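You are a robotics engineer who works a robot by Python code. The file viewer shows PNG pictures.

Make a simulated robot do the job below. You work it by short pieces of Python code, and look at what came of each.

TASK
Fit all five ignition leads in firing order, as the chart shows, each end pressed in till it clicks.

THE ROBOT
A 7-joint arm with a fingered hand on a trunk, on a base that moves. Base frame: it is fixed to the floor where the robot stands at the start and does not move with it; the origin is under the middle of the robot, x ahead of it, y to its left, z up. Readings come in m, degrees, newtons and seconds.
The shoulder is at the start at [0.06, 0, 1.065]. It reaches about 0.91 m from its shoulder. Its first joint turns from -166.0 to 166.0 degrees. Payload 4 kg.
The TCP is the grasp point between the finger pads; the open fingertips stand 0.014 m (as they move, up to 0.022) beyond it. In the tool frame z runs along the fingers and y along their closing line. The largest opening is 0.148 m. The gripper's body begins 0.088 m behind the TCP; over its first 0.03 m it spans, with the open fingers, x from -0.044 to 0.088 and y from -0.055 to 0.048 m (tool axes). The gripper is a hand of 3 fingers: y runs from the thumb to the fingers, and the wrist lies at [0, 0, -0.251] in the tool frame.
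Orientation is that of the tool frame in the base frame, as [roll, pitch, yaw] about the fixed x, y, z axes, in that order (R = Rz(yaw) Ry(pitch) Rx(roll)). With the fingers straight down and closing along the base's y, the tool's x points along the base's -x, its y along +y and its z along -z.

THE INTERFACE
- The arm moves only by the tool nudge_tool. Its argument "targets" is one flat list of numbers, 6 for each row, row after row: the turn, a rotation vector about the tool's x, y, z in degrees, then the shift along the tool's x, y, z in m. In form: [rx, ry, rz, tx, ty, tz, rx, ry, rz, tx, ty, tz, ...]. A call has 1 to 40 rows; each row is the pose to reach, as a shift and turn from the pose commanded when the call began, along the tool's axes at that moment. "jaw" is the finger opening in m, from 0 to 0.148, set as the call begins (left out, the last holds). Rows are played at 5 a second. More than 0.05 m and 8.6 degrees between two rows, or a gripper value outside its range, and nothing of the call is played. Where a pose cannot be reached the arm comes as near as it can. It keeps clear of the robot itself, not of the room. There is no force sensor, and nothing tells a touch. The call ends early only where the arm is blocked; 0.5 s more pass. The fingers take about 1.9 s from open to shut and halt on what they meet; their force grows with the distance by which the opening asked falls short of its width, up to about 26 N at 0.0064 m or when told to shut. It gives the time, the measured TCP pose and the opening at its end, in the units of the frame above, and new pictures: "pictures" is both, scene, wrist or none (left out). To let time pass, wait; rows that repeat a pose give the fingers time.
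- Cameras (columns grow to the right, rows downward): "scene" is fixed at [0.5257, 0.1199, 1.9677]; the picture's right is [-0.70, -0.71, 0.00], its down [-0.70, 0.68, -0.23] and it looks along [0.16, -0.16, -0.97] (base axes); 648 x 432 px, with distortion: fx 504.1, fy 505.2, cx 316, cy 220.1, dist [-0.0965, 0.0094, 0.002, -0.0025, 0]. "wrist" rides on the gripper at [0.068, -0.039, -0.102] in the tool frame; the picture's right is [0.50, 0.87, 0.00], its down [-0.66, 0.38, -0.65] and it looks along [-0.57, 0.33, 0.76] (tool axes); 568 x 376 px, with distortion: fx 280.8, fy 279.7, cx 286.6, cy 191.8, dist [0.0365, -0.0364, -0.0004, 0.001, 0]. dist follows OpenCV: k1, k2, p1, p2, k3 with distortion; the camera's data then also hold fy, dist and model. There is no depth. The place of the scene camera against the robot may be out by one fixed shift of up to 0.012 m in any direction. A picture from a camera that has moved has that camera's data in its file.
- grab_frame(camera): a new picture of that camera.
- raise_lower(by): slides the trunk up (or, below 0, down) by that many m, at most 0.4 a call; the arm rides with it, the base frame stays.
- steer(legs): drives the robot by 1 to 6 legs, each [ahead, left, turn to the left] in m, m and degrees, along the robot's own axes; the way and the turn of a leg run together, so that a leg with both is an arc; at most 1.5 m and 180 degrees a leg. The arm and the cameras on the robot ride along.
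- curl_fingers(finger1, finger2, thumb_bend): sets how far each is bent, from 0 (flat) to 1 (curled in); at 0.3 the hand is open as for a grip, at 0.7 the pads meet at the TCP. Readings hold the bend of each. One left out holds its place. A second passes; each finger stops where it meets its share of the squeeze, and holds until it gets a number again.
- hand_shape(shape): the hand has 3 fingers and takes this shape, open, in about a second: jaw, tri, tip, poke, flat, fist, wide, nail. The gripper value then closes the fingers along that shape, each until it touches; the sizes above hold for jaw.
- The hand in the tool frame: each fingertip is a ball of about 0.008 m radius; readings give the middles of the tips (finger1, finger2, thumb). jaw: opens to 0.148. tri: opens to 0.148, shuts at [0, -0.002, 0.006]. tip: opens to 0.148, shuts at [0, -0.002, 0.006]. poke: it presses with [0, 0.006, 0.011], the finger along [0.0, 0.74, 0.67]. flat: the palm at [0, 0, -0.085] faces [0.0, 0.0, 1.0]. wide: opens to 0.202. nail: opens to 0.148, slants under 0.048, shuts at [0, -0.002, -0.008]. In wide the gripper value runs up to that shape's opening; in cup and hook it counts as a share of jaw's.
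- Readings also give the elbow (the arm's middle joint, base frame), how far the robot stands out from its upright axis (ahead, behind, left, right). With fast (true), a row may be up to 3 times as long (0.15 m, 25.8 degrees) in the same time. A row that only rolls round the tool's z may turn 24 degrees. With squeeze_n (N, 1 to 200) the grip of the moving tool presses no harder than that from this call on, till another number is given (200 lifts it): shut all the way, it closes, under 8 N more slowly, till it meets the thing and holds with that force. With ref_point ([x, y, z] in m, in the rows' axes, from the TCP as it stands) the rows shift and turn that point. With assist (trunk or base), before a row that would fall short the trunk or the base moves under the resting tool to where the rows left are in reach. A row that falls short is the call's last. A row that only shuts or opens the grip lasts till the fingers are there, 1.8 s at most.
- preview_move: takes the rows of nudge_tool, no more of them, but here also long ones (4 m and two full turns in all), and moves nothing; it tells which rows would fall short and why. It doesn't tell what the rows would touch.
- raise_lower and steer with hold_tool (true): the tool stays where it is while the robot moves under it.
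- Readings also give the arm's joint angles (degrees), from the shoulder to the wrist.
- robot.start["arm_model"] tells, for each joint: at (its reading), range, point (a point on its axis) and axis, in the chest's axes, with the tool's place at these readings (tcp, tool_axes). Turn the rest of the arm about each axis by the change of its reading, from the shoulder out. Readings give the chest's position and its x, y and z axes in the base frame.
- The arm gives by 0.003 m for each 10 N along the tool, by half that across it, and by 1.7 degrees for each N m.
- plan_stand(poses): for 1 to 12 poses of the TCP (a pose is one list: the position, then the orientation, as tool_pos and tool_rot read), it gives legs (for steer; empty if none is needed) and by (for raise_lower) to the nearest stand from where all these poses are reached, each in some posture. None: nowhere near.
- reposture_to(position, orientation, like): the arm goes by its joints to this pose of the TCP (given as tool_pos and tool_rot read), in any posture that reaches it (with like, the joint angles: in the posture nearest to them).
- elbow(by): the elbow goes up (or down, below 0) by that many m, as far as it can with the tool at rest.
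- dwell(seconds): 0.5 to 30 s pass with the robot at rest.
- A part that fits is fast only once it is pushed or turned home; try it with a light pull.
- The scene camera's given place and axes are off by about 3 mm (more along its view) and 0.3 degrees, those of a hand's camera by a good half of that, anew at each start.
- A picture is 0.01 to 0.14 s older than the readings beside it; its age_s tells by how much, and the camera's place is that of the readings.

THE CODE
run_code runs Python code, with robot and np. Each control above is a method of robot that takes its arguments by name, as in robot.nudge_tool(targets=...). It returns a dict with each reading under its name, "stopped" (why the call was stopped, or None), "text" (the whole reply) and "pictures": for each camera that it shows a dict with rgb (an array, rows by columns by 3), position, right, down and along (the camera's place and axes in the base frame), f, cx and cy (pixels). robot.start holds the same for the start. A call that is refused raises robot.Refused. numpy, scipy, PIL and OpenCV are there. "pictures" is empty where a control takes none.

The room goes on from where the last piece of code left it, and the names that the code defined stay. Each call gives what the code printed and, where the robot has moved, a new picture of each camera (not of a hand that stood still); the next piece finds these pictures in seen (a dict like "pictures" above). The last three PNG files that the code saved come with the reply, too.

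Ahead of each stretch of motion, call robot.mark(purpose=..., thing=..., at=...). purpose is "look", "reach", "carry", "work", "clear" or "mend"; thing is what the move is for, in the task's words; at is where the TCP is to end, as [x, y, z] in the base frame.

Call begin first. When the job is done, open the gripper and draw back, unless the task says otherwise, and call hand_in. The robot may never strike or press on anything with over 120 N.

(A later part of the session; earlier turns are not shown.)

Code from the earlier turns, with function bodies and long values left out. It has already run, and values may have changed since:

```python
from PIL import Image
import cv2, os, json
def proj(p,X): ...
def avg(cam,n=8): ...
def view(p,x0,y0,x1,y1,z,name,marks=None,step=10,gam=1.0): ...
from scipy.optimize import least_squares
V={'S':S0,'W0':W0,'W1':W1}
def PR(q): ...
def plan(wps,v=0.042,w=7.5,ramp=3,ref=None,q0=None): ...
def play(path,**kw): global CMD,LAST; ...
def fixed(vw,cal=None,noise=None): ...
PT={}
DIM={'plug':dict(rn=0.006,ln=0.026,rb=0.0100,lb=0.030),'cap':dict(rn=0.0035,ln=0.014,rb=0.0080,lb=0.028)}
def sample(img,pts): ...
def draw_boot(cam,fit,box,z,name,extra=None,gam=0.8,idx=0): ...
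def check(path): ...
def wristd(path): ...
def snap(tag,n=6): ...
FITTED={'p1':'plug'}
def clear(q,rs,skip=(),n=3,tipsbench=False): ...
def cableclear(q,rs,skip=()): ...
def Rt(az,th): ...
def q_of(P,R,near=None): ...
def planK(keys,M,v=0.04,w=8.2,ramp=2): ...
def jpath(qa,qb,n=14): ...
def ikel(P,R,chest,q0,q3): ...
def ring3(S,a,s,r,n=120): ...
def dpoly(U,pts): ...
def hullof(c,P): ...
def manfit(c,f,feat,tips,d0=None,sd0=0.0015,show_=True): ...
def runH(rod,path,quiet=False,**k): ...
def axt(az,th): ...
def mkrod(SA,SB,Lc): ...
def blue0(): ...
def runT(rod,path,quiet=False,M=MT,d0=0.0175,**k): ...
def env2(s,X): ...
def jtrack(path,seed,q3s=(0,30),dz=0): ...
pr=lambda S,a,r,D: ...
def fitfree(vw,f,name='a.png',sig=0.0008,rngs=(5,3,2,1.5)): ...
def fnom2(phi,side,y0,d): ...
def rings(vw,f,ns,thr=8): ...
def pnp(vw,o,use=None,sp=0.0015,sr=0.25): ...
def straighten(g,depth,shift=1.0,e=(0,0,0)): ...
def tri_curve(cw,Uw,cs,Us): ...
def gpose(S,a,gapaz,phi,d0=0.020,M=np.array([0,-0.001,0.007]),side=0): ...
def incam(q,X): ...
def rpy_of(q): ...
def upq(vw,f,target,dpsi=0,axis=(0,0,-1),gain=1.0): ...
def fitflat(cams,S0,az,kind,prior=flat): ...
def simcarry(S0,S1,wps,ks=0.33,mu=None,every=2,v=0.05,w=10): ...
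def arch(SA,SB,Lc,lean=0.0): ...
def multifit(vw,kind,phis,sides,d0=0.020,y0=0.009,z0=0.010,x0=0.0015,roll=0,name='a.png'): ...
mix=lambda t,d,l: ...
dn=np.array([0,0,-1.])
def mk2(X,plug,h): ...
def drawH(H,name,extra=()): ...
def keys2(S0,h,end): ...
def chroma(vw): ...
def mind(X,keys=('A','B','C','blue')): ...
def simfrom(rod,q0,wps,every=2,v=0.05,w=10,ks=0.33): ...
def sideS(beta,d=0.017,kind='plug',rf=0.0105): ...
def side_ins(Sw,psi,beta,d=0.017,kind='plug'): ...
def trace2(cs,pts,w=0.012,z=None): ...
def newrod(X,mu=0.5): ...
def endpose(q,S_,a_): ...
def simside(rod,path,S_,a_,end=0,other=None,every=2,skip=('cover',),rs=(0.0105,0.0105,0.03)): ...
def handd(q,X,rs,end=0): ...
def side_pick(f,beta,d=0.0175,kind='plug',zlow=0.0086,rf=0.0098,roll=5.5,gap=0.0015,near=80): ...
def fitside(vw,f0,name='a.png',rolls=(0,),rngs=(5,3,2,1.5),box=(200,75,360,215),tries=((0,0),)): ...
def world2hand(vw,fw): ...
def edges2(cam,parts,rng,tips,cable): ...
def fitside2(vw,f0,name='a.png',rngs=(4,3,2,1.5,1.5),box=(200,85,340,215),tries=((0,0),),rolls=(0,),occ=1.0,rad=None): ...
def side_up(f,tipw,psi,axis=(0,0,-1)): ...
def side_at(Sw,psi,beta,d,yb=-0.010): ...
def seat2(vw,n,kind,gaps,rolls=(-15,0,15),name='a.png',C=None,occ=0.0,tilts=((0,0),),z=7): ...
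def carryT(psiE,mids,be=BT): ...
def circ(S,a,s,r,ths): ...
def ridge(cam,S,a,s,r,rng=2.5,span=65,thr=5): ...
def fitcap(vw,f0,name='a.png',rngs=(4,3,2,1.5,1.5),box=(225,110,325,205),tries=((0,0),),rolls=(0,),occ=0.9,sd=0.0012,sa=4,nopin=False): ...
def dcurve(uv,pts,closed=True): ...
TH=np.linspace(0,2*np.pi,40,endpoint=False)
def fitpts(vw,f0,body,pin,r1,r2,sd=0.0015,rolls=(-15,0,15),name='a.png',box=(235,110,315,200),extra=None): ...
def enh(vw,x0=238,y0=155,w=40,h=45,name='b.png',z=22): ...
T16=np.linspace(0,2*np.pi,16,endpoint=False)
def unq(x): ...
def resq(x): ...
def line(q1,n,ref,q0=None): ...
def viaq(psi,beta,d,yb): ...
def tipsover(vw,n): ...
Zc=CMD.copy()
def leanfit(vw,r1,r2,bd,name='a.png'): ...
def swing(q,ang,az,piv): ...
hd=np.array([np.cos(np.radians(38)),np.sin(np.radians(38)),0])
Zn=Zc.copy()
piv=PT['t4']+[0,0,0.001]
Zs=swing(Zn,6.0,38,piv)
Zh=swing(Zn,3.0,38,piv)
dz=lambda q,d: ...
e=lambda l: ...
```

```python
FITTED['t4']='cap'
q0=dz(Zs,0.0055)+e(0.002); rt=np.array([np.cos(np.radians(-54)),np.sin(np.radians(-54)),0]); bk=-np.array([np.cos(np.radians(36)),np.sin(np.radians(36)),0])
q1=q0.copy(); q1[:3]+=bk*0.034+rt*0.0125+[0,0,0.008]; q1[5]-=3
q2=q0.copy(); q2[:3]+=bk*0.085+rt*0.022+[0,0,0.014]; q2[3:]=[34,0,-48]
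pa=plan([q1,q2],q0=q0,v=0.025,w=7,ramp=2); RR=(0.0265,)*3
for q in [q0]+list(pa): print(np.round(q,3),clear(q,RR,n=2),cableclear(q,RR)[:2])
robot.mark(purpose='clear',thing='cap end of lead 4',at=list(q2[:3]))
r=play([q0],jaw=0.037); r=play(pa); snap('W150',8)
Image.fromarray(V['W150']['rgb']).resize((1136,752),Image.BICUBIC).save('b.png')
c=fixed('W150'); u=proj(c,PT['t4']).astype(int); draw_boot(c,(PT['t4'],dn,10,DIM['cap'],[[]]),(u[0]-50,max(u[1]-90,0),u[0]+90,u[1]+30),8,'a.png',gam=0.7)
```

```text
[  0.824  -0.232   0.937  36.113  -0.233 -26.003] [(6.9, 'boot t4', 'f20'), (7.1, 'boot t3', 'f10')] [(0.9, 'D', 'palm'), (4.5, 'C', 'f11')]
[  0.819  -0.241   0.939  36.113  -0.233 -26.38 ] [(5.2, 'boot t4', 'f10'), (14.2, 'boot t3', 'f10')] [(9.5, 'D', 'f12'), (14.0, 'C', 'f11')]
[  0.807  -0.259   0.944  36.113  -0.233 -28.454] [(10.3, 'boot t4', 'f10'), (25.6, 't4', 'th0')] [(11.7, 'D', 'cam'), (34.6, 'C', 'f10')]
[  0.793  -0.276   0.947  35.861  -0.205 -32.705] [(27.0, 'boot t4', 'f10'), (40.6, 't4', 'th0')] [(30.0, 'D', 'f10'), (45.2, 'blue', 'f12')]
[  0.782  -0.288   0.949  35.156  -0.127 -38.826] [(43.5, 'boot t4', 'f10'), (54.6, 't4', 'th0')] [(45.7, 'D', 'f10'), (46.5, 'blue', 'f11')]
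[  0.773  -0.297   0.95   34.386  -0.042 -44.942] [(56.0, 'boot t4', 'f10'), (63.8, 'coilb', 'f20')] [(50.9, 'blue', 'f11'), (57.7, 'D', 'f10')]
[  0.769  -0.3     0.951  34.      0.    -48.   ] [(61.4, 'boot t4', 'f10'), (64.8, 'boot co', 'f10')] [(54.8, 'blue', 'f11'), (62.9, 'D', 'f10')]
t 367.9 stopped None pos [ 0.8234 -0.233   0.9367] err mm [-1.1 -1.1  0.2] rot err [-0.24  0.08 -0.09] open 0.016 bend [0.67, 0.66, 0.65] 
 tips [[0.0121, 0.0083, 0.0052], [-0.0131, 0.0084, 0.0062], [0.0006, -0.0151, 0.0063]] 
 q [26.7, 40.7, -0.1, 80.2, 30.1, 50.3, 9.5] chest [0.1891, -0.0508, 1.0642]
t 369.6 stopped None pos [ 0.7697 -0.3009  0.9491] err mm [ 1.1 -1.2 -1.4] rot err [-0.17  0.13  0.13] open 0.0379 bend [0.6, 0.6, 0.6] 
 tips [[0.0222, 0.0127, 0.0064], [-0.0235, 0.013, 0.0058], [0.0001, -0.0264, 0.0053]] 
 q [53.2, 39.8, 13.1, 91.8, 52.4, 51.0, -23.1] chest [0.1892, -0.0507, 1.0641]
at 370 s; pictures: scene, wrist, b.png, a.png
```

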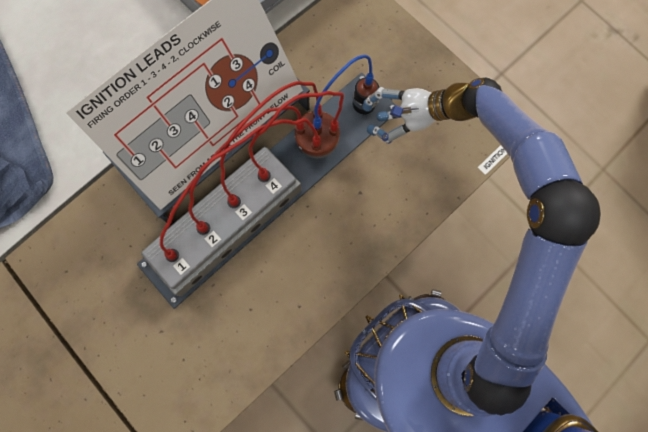

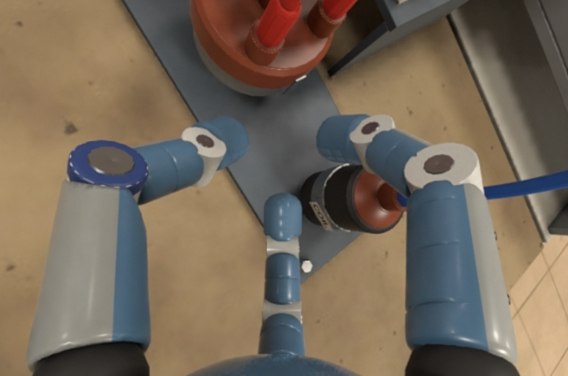

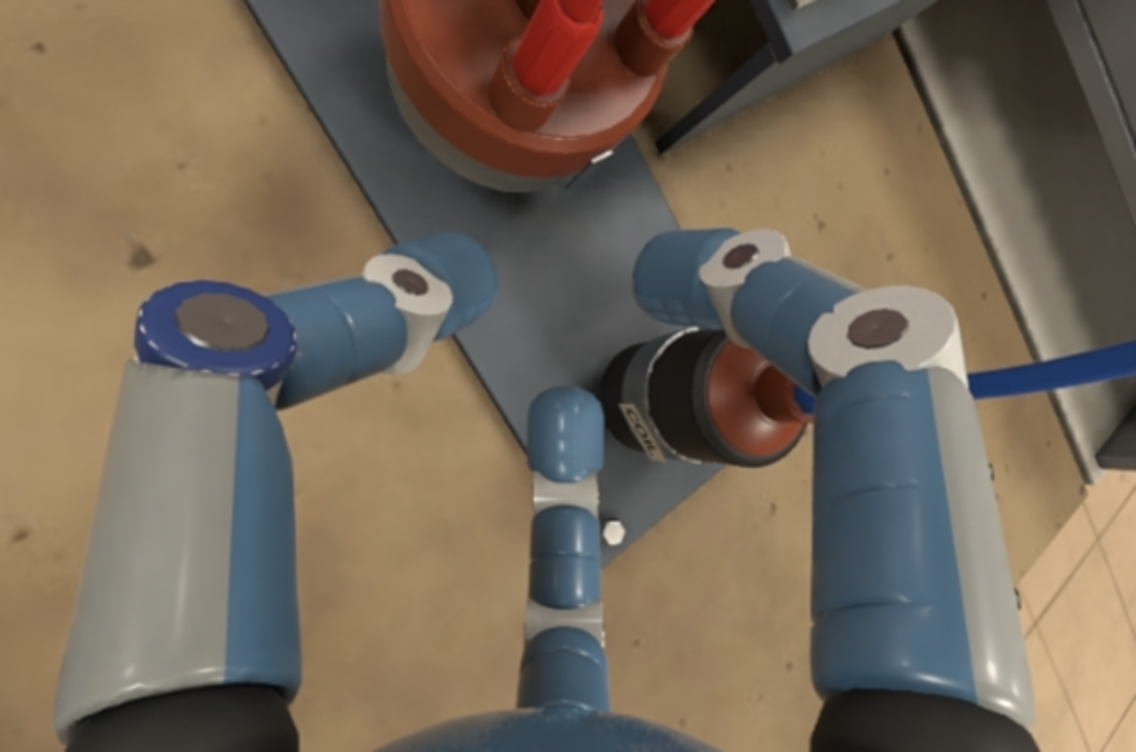

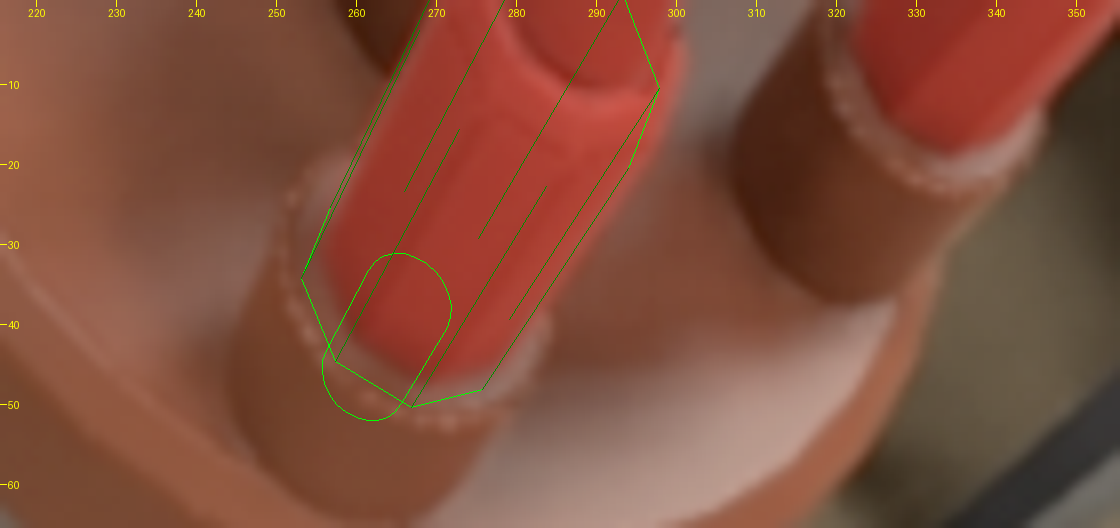

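```python
c=fixed('W150'); view(V['W150'],235,0,360,70,10,'a.png',gam=0.7)
def towerseat(vw,n):
    c=fixed(vw); img=c['rgb'].astype(np.float32); v=c['position']-PT[n]; th0=np.arctan2(v[1],v[0]); el=np.degrees(np.arccos(v[2]/np.linalg.norm(v))); out=[]
    for dth in np.radians([-40,-25,-10,5,20,35]):
        u=np.array([np.cos(th0+dth),np.sin(th0+dth),0]); rr=np.arange(0.002,0.015,0.0001); pr=sample(img,[proj(c,PT[n]+np.outer(rr,u))])[0]
        red=(pr[:,0]-pr[:,1])/(pr.sum(1)+10) if n not in('tc','co') else (pr[:,2]-pr[:,0])/(pr.sum(1)+10); g=red[:-8]-red[8:]; r1=rr[4:-4][g.argmax()]
        L=pr[:,1]+pr[:,2]; g2=(L[:-8]-L[8:])*(rr[4:-4]>r1+0.0008); r2=rr[4:-4][g2.argmax()]; out.append((r1*1000,r2*1000))
    out=np.array(out); m=np.median(out[:,1]-out[:,0]); print(vw,n,'view angle %.0f'%el,'boot edge',np.round(out[:,0],1),'rim',np.round(out[:,1],1),'margin %.1f -> gap %.1f'%(m,(m-2.4)/np.tan(np.radians(el))))
for vw,n in(('W150','t4'),('W150','t3'),('W141','t2'),('W143','t2'),('W135','t2'),('W123','t2'),('W123','t3'),('W123','tc'),('W145','t3'),('W145','t2'),('W145','tc'),('W145','t1')): towerseat(vw,n)
V['SF']=avg('scene',10); view(V['SF'],130,30,410,290,4,'b.png')
```

```text
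W150 t4 view angle 36 boot edge [5.6 5.6 5.8 5.5 5.5 6.4] rim [9.5 9.6 9.4 9.3 9.5 9.6] margin 3.8 -> gap 2.0
W150 t3 view angle 46 boot edge [5.4 5.2 5.3 5.5 5.6 5.8] rim [9.1 9.3 9.2 9.1 9.3 9.4] margin 3.7 -> gap 1.3
W141 t2 view angle 51 boot edge [ 8.2  7.5 14.5  7.9  4.2  3.2] rim [12.3 12.5  2.4 14.3 13.5 13.8] margin 5.7 -> gap 2.7
W143 t2 view angle 54 boot edge [ 8.2  8.6  8.7  8.4 14.5  8.3] rim [12.1 12.5 12.1 12.6  2.4 13.1] margin 3.9 -> gap 1.1
W135 t2 view angle 40 boot edge [8.  8.4 8.1 8.3 8.2 7.4] rim [11.9 11.9 12.3  2.4  2.4  2.4] margin -0.7 -> gap -3.7
W123 t2 view angle 35 boot edge [8.  8.1 7.5 7.3 7.3 6.9] rim [10.4 11.9  9.8  9.5  9.3 10.5] margin 2.3 -> gap -0.1
W123 t3 view angle 47 boot edge [8.2 8.4 8.  7.5 7.4 7.3] rim [12.2 12.6 12.2 11.6 11.4 11. ] margin 4.0 -> gap 1.5
W123 tc view angle 44 boot edge [7.9 7.7 7.3 7.5 6.9 6.8] rim [11.1 12.1 11.6 11.6 11.2 10.7] margin 4.2 -> gap 1.9
W145 t3 view angle 28 boot edge [6.4 6.3 9.  3.1 2.7 2.6] rim [ 8.7  9.8  9.9 14.5 12.6 11.6] margin 6.2 -> gap 7.2
W145 t2 view angle 13 boot edge [ 6.6  6.9  7.9  8.1 13.6 13.3] rim [11.2 10.  10.  11.4  2.4  2.4] margin 2.6 -> gap 0.9
W145 tc view angle 19 boot edge [6.8 6.6 6.8 7.1 7.5 7.7] rim [ 9.6  9.8  9.7 10.1  9.2 10.6] margin 2.9 -> gap 1.4
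W145 t1 view angle 28 boot edge [6.7 6.5 6.7 7.4 7.8 8. ] rim [ 8.3 10.  10.4 10.7  9.9 11.5] margin 3.4 -> gap 1.9
at 370 s; pictures: a.png, b.png
```

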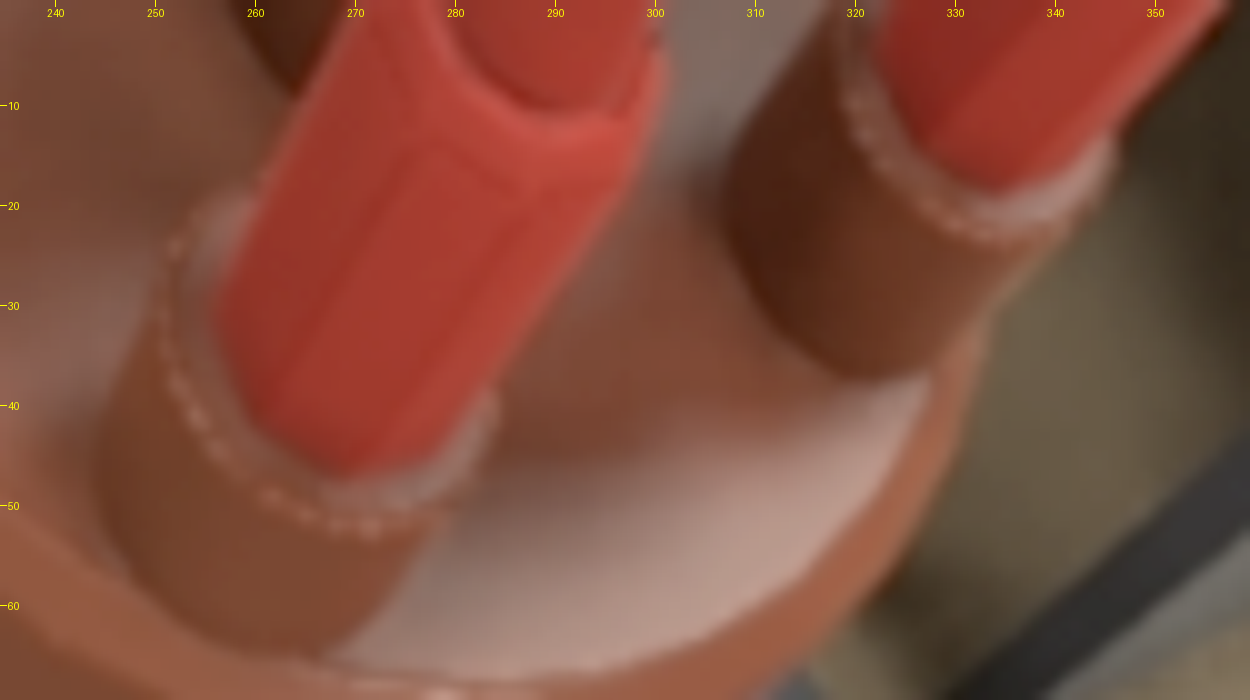

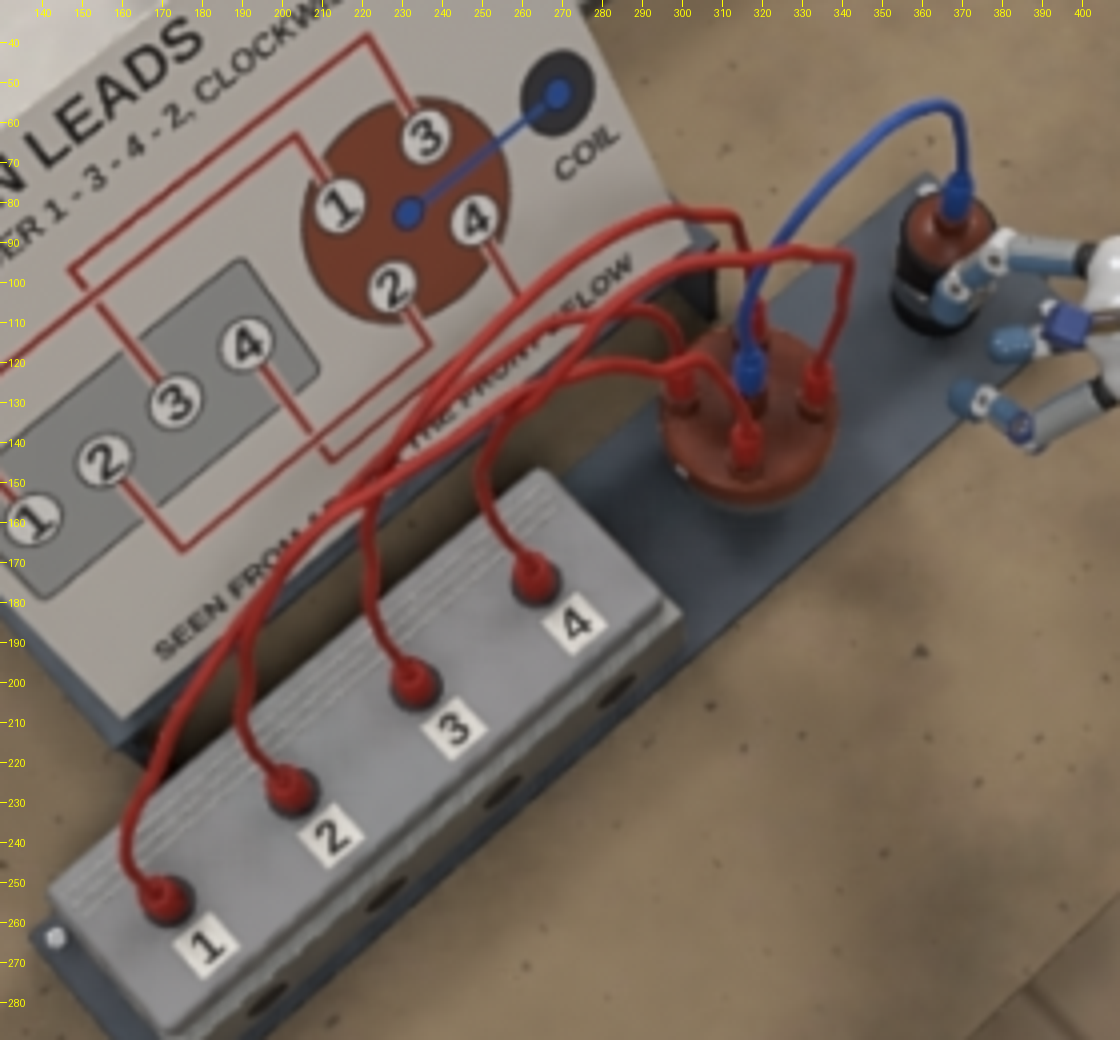

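```python
qf=np.array([0.655,-0.315,0.985,30,0,-68.])
pa=plan([np.array([0.715,-0.315,0.962,32,0,-57]),qf],v=0.035,w=7,ramp=2)
for i,q in enumerate(pa):
    rr=min(0.027+0.009*(i+2),0.068); print(np.round(q,3),clear(q,(rr,)*3,n=1),cableclear(q,(rr,)*3)[:1],wristd([q]))
pv=check(pa)
robot.mark(purpose='clear',thing='the fitted leads',at=list(qf[:3]))
r=play(pa,jaw=0.12); snap('W151',10); V['SG']=avg('scene',10)
Image.fromarray(V['W151']['rgb']).resize((1704,1128),Image.BICUBIC).save('a.png')
def wellseat(vw,n):
    c=fixed(vw); img=c['rgb'].astype(np.float32); v=c['position']-PT[n]; th0=np.arctan2(v[1],v[0]); el=np.degrees(np.arccos(v[2]/np.linalg.norm(v))); out=[]
    for dth in np.radians([-40,-25,-10,5,20,35]):
        u=np.array([np.cos(th0+dth),np.sin(th0+dth),0]); rr=np.arange(0.002,0.021,0.0001); pr=sample(img,[proj(c,PT[n]+np.outer(rr,u))])[0]
        red=pr[:,0]-pr[:,1]; r1=rr[4:-4][(red[:-8]-red[8:]).argmax()]; L=pr[:,1]+pr[:,2]; r2=rr[4:-4][(L[8:]-L[:-8]).argmax()]; out.append((r1*1000,r2*1000))
    out=np.array(out); print(vw,n,'view angle %.0f'%el,'margin',np.round(out[:,1]-out[:,0],1),'median %.1f'%np.median(out[:,1]-out[:,0]))
for vw,n in(('W141','p4'),('W142','p4'),('W132','p4'),('W125','p3'),('W126','p3'),('W127','p3')): wellseat(vw,n)
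```

```text
[  0.755  -0.305   0.953  33.462   0.    -50.26 ] [(64.2, 'boot co', 'f10')] [(61.3, 'blue', 'f10')] [0.501]
[  0.726  -0.314   0.959  32.403   0.    -55.041] [(80.3, 'boot co', 'f10')] [(75.8, 'blue', 'f10')] [0.483]
[  0.697  -0.315   0.968  31.38    0.    -60.17 ] [(107.3, 'boot co', 'f10')] [(96.7, 'blue', 'f10')] [0.461]
[  0.669  -0.315   0.979  30.439   0.    -65.374] [(134.5, 'bench', 'f22')] [(123.6, 'blue', 'f10')] [0.441]
[  0.655  -0.315   0.985  30.      0.    -68.   ] [(138.1, 'bench', 'f22')] [(139.2, 'blue', 'f10')] [0.432]
5 every row is in reach
t 371.1 stopped None pos [ 0.6552 -0.3152  0.9853] err mm [ 0.2 -0.2  0.3] rot err [-0.4   0.23 -0.06] open 0.1186 bend [0.38, 0.37, 0.39] 
 tips [[0.0588, 0.0345, 0.0058], [-0.058, 0.0342, 0.0062], [0.0003, -0.0677, 0.0062]] 
 q [76.9, 35.0, 19.0, 111.5, 68.7, 64.0, -50.4] chest [0.1892, -0.0506, 1.0641]
W141 p4 view angle 64 margin [11.4  7.1  4.8  6.5  6.   6.4] median 6.4
W142 p4 view angle 65 margin [12.2  6.   6.6  6.6  6.9  7.7] median 6.7
W132 p4 view angle 15 margin [4.3 5.1 9.4 9.  4.9 5.8] median 5.4
W125 p3 view angle 40 margin [10.5  5.4  5.1  5.3  5.4  5.1] median 5.3
W126 p3 view angle 44 margin [10.2  5.5  5.2  5.4  5.6  5.3] median 5.4
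W127 p3 view angle 47 margin [9.7 5.2 5.  5.7 5.9 5.6] median 5.6
at 371 s; pictures: scene, wrist, a.png
```

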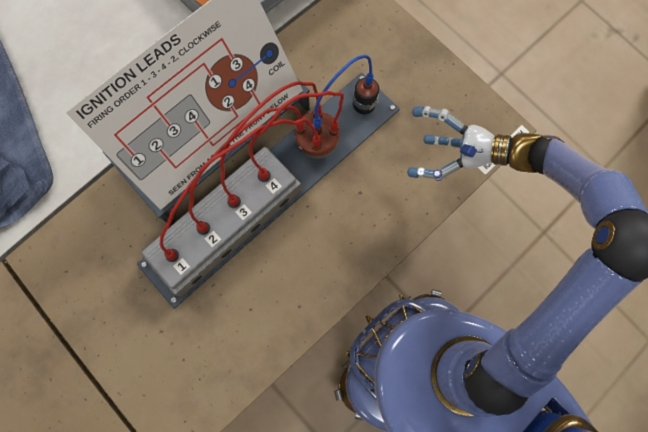

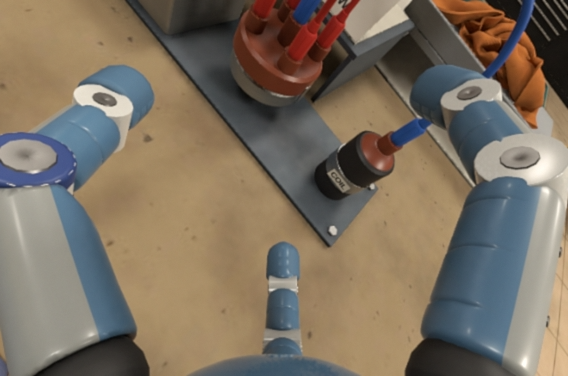

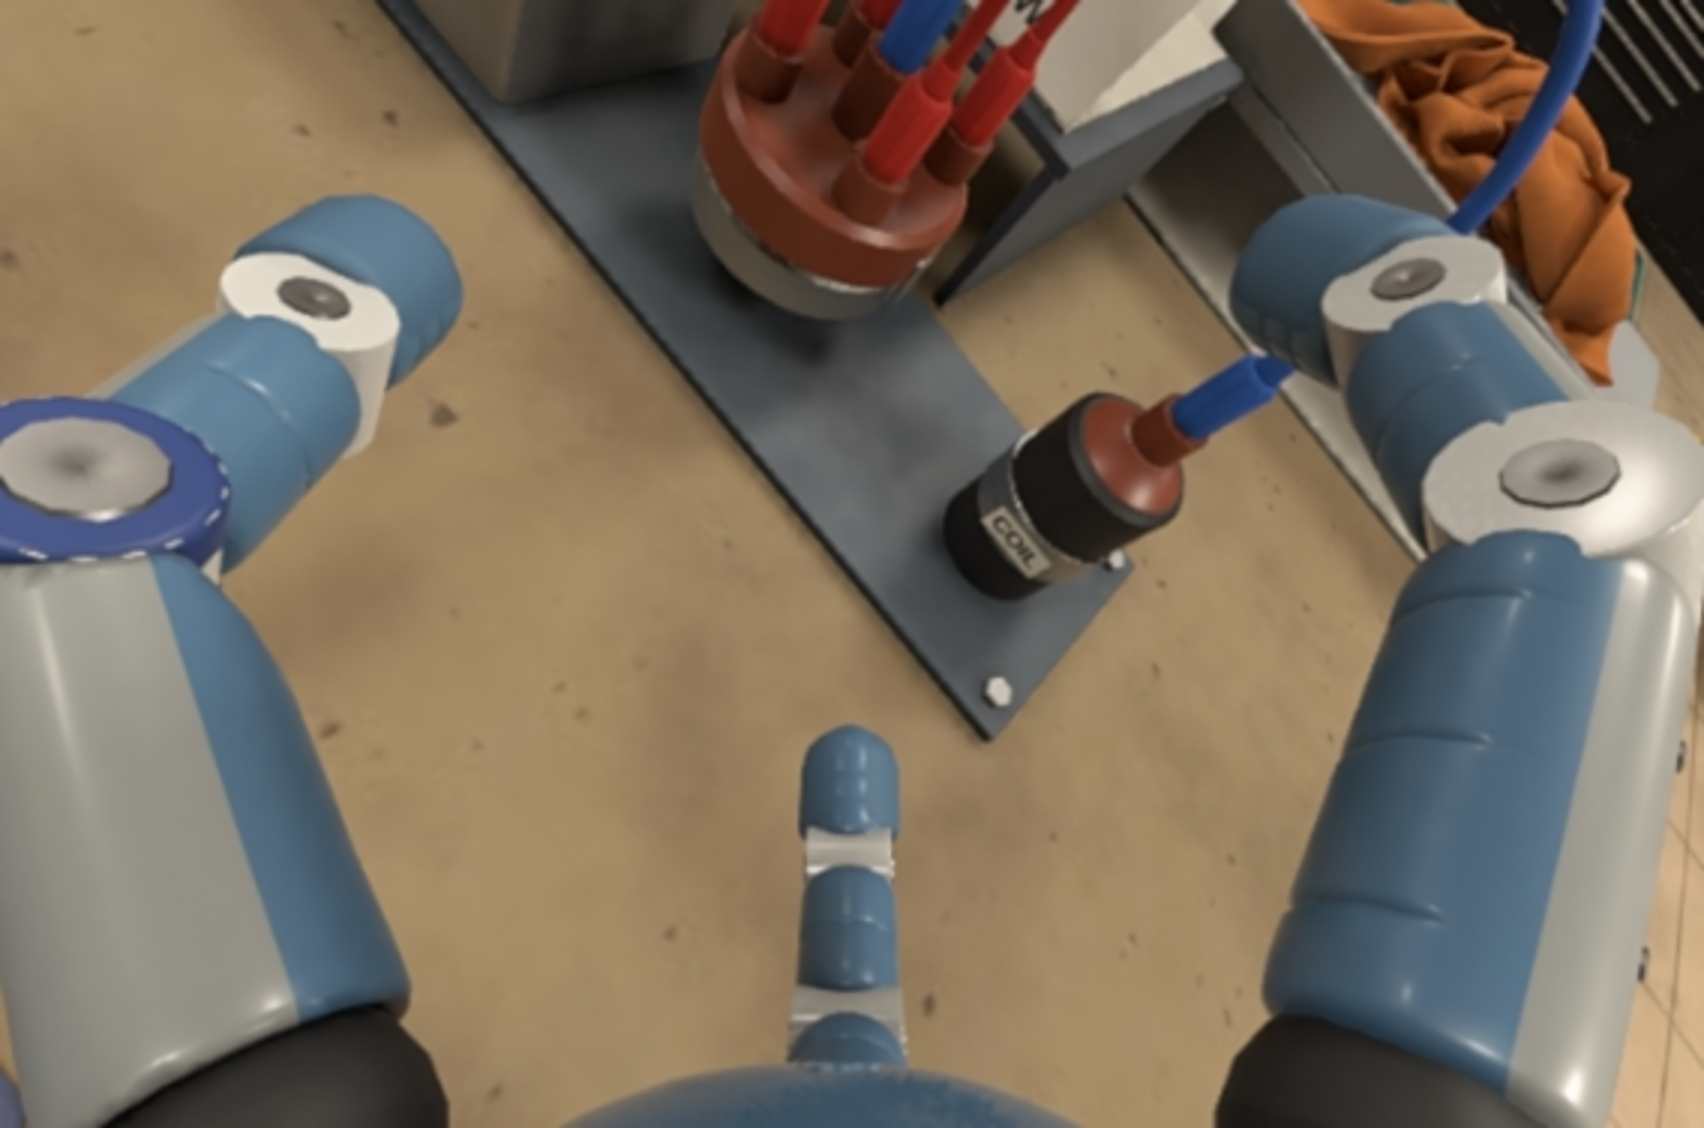

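```python
S0=robot.start['pictures']['scene']['rgb']; S1=V['SG']['rgb']
Image.fromarray(np.vstack([S0,S1])).resize((972,1296),Image.BICUBIC).save('a.png')
A=V['SD0']['rgb'].astype(float); B=S1.astype(float); B*=A[200:400,20:140].mean((0,1))/B[200:400,20:140].mean((0,1))
Image.fromarray(np.hstack([S1[40:290,130:400],np.clip(128+2.5*(B-A),0,255).astype(np.uint8)[40:290,130:400]])).resize((1620,750),Image.BICUBIC).save('b.png')
for n in('t2','t4','t3','tc','co'): towerseat('W151',n)
```

```text
W151 t2 view angle 58 boot edge [ 9.8 10.7 10.1 10.6  9.3  9.4] rim [13.1 14.4 14.3 14.1 14.1 12.9] margin 3.6 -> gap 0.7
W151 t4 view angle 56 boot edge [ 9.3 10.9 10.7  9.9  9.4  8.3] rim [13.5 14.2 14.5 14.4 13.4 12.8] margin 4.1 -> gap 1.1
W151 t3 view angle 61 boot edge [11.7 10.3 11.  11.2 10.6  9.4] rim [14.5 14.2 14.5 14.5 14.3 13.3] margin 3.6 -> gap 0.7
W151 tc view angle 61 boot edge [8.8 9.1 8.4 8.9 8.8 8.9] rim [13.6 14.2 13.3 14.5 13.7 12.7] margin 4.9 -> gap 1.4
W151 co view angle 59 boot edge [ 7.9  8.6  9.9  9.9 10.   9.3] rim [12.4 14.4 14.3 14.5 13.9 14.2] margin 4.5 -> gap 1.3
at 371 s; pictures: a.png, b.png
```

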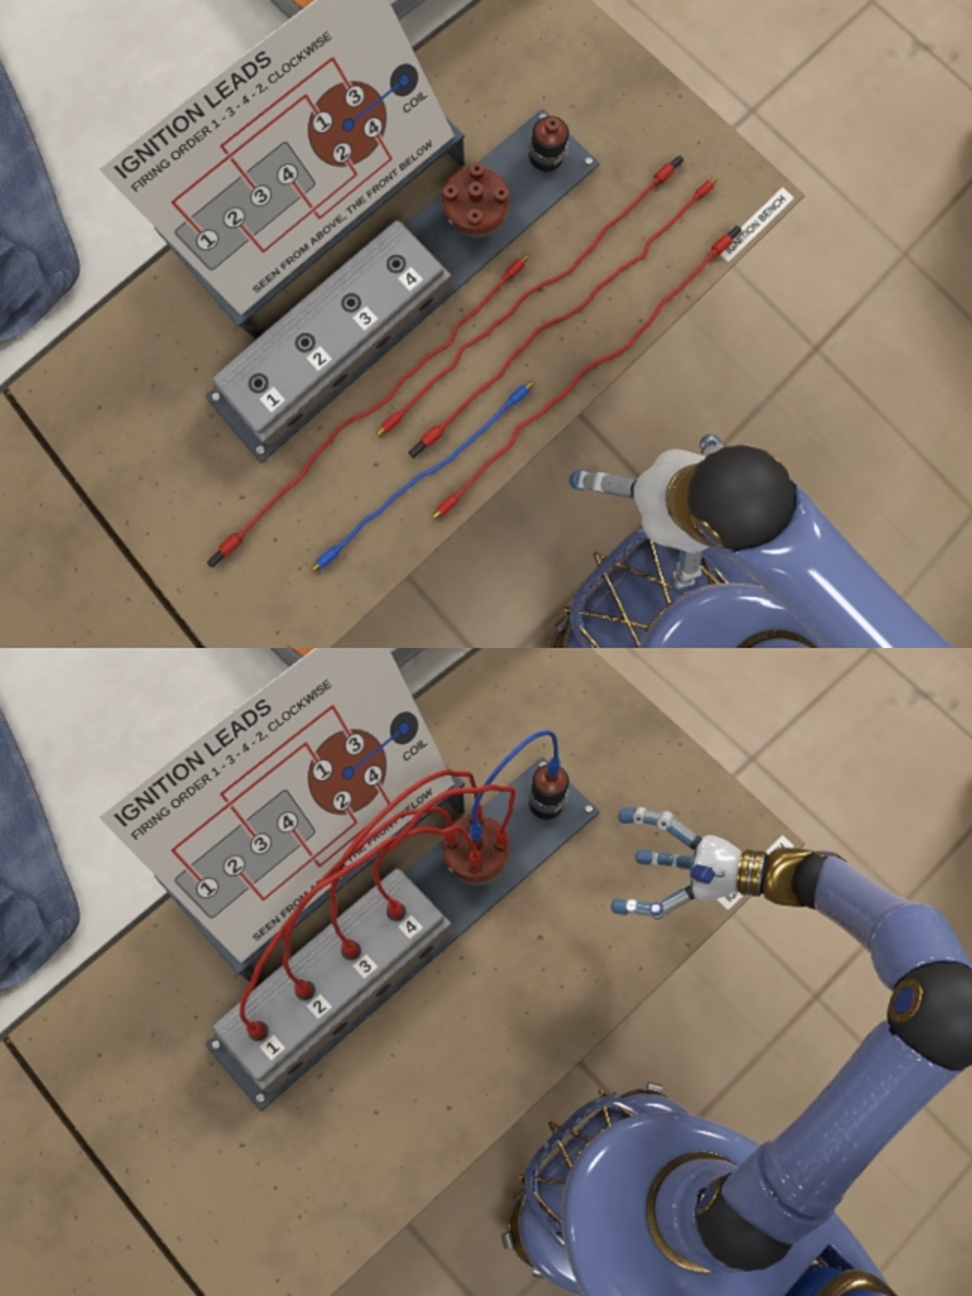

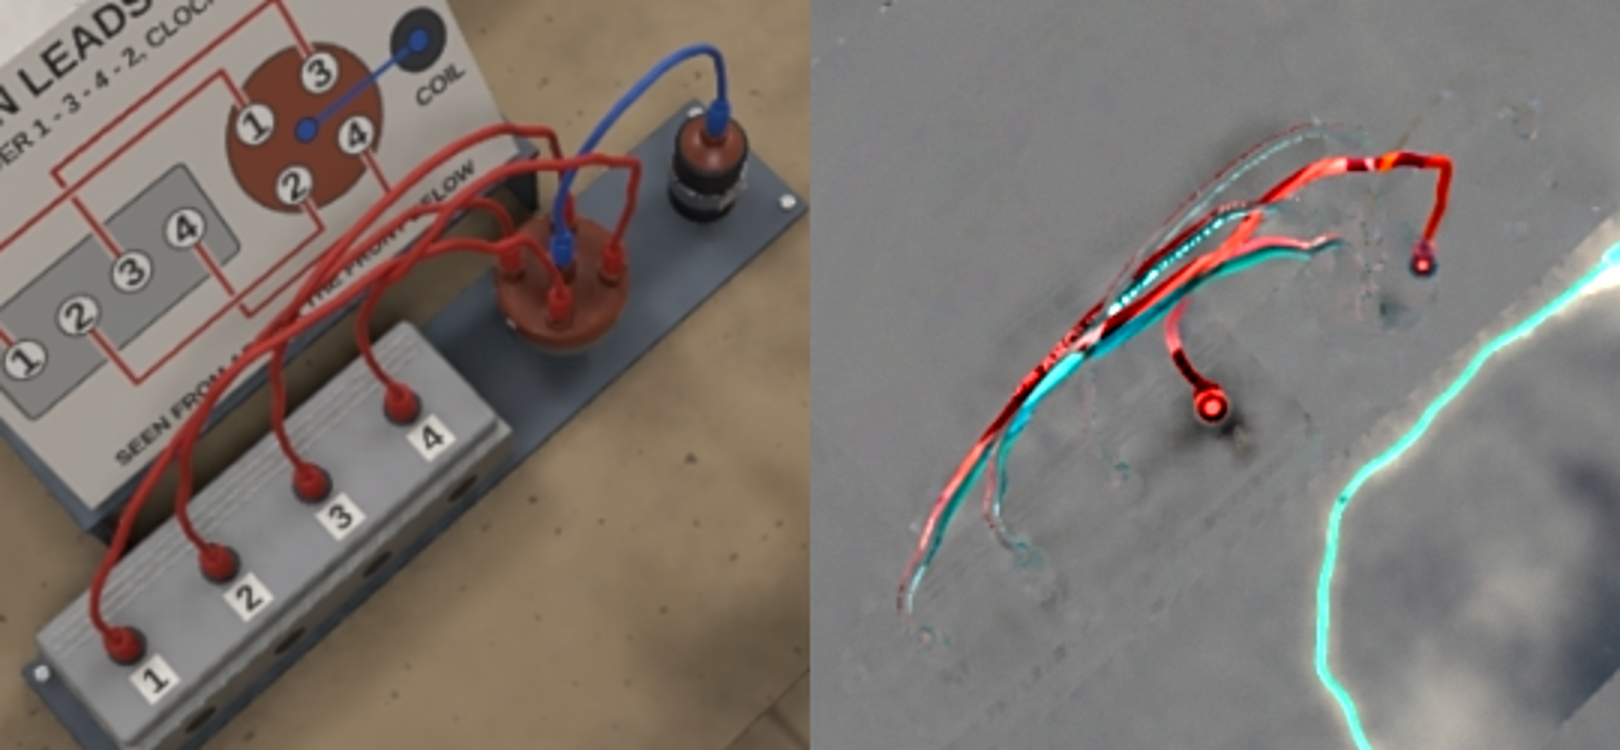

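Request:
hand_in()

```text
Handed in.
```

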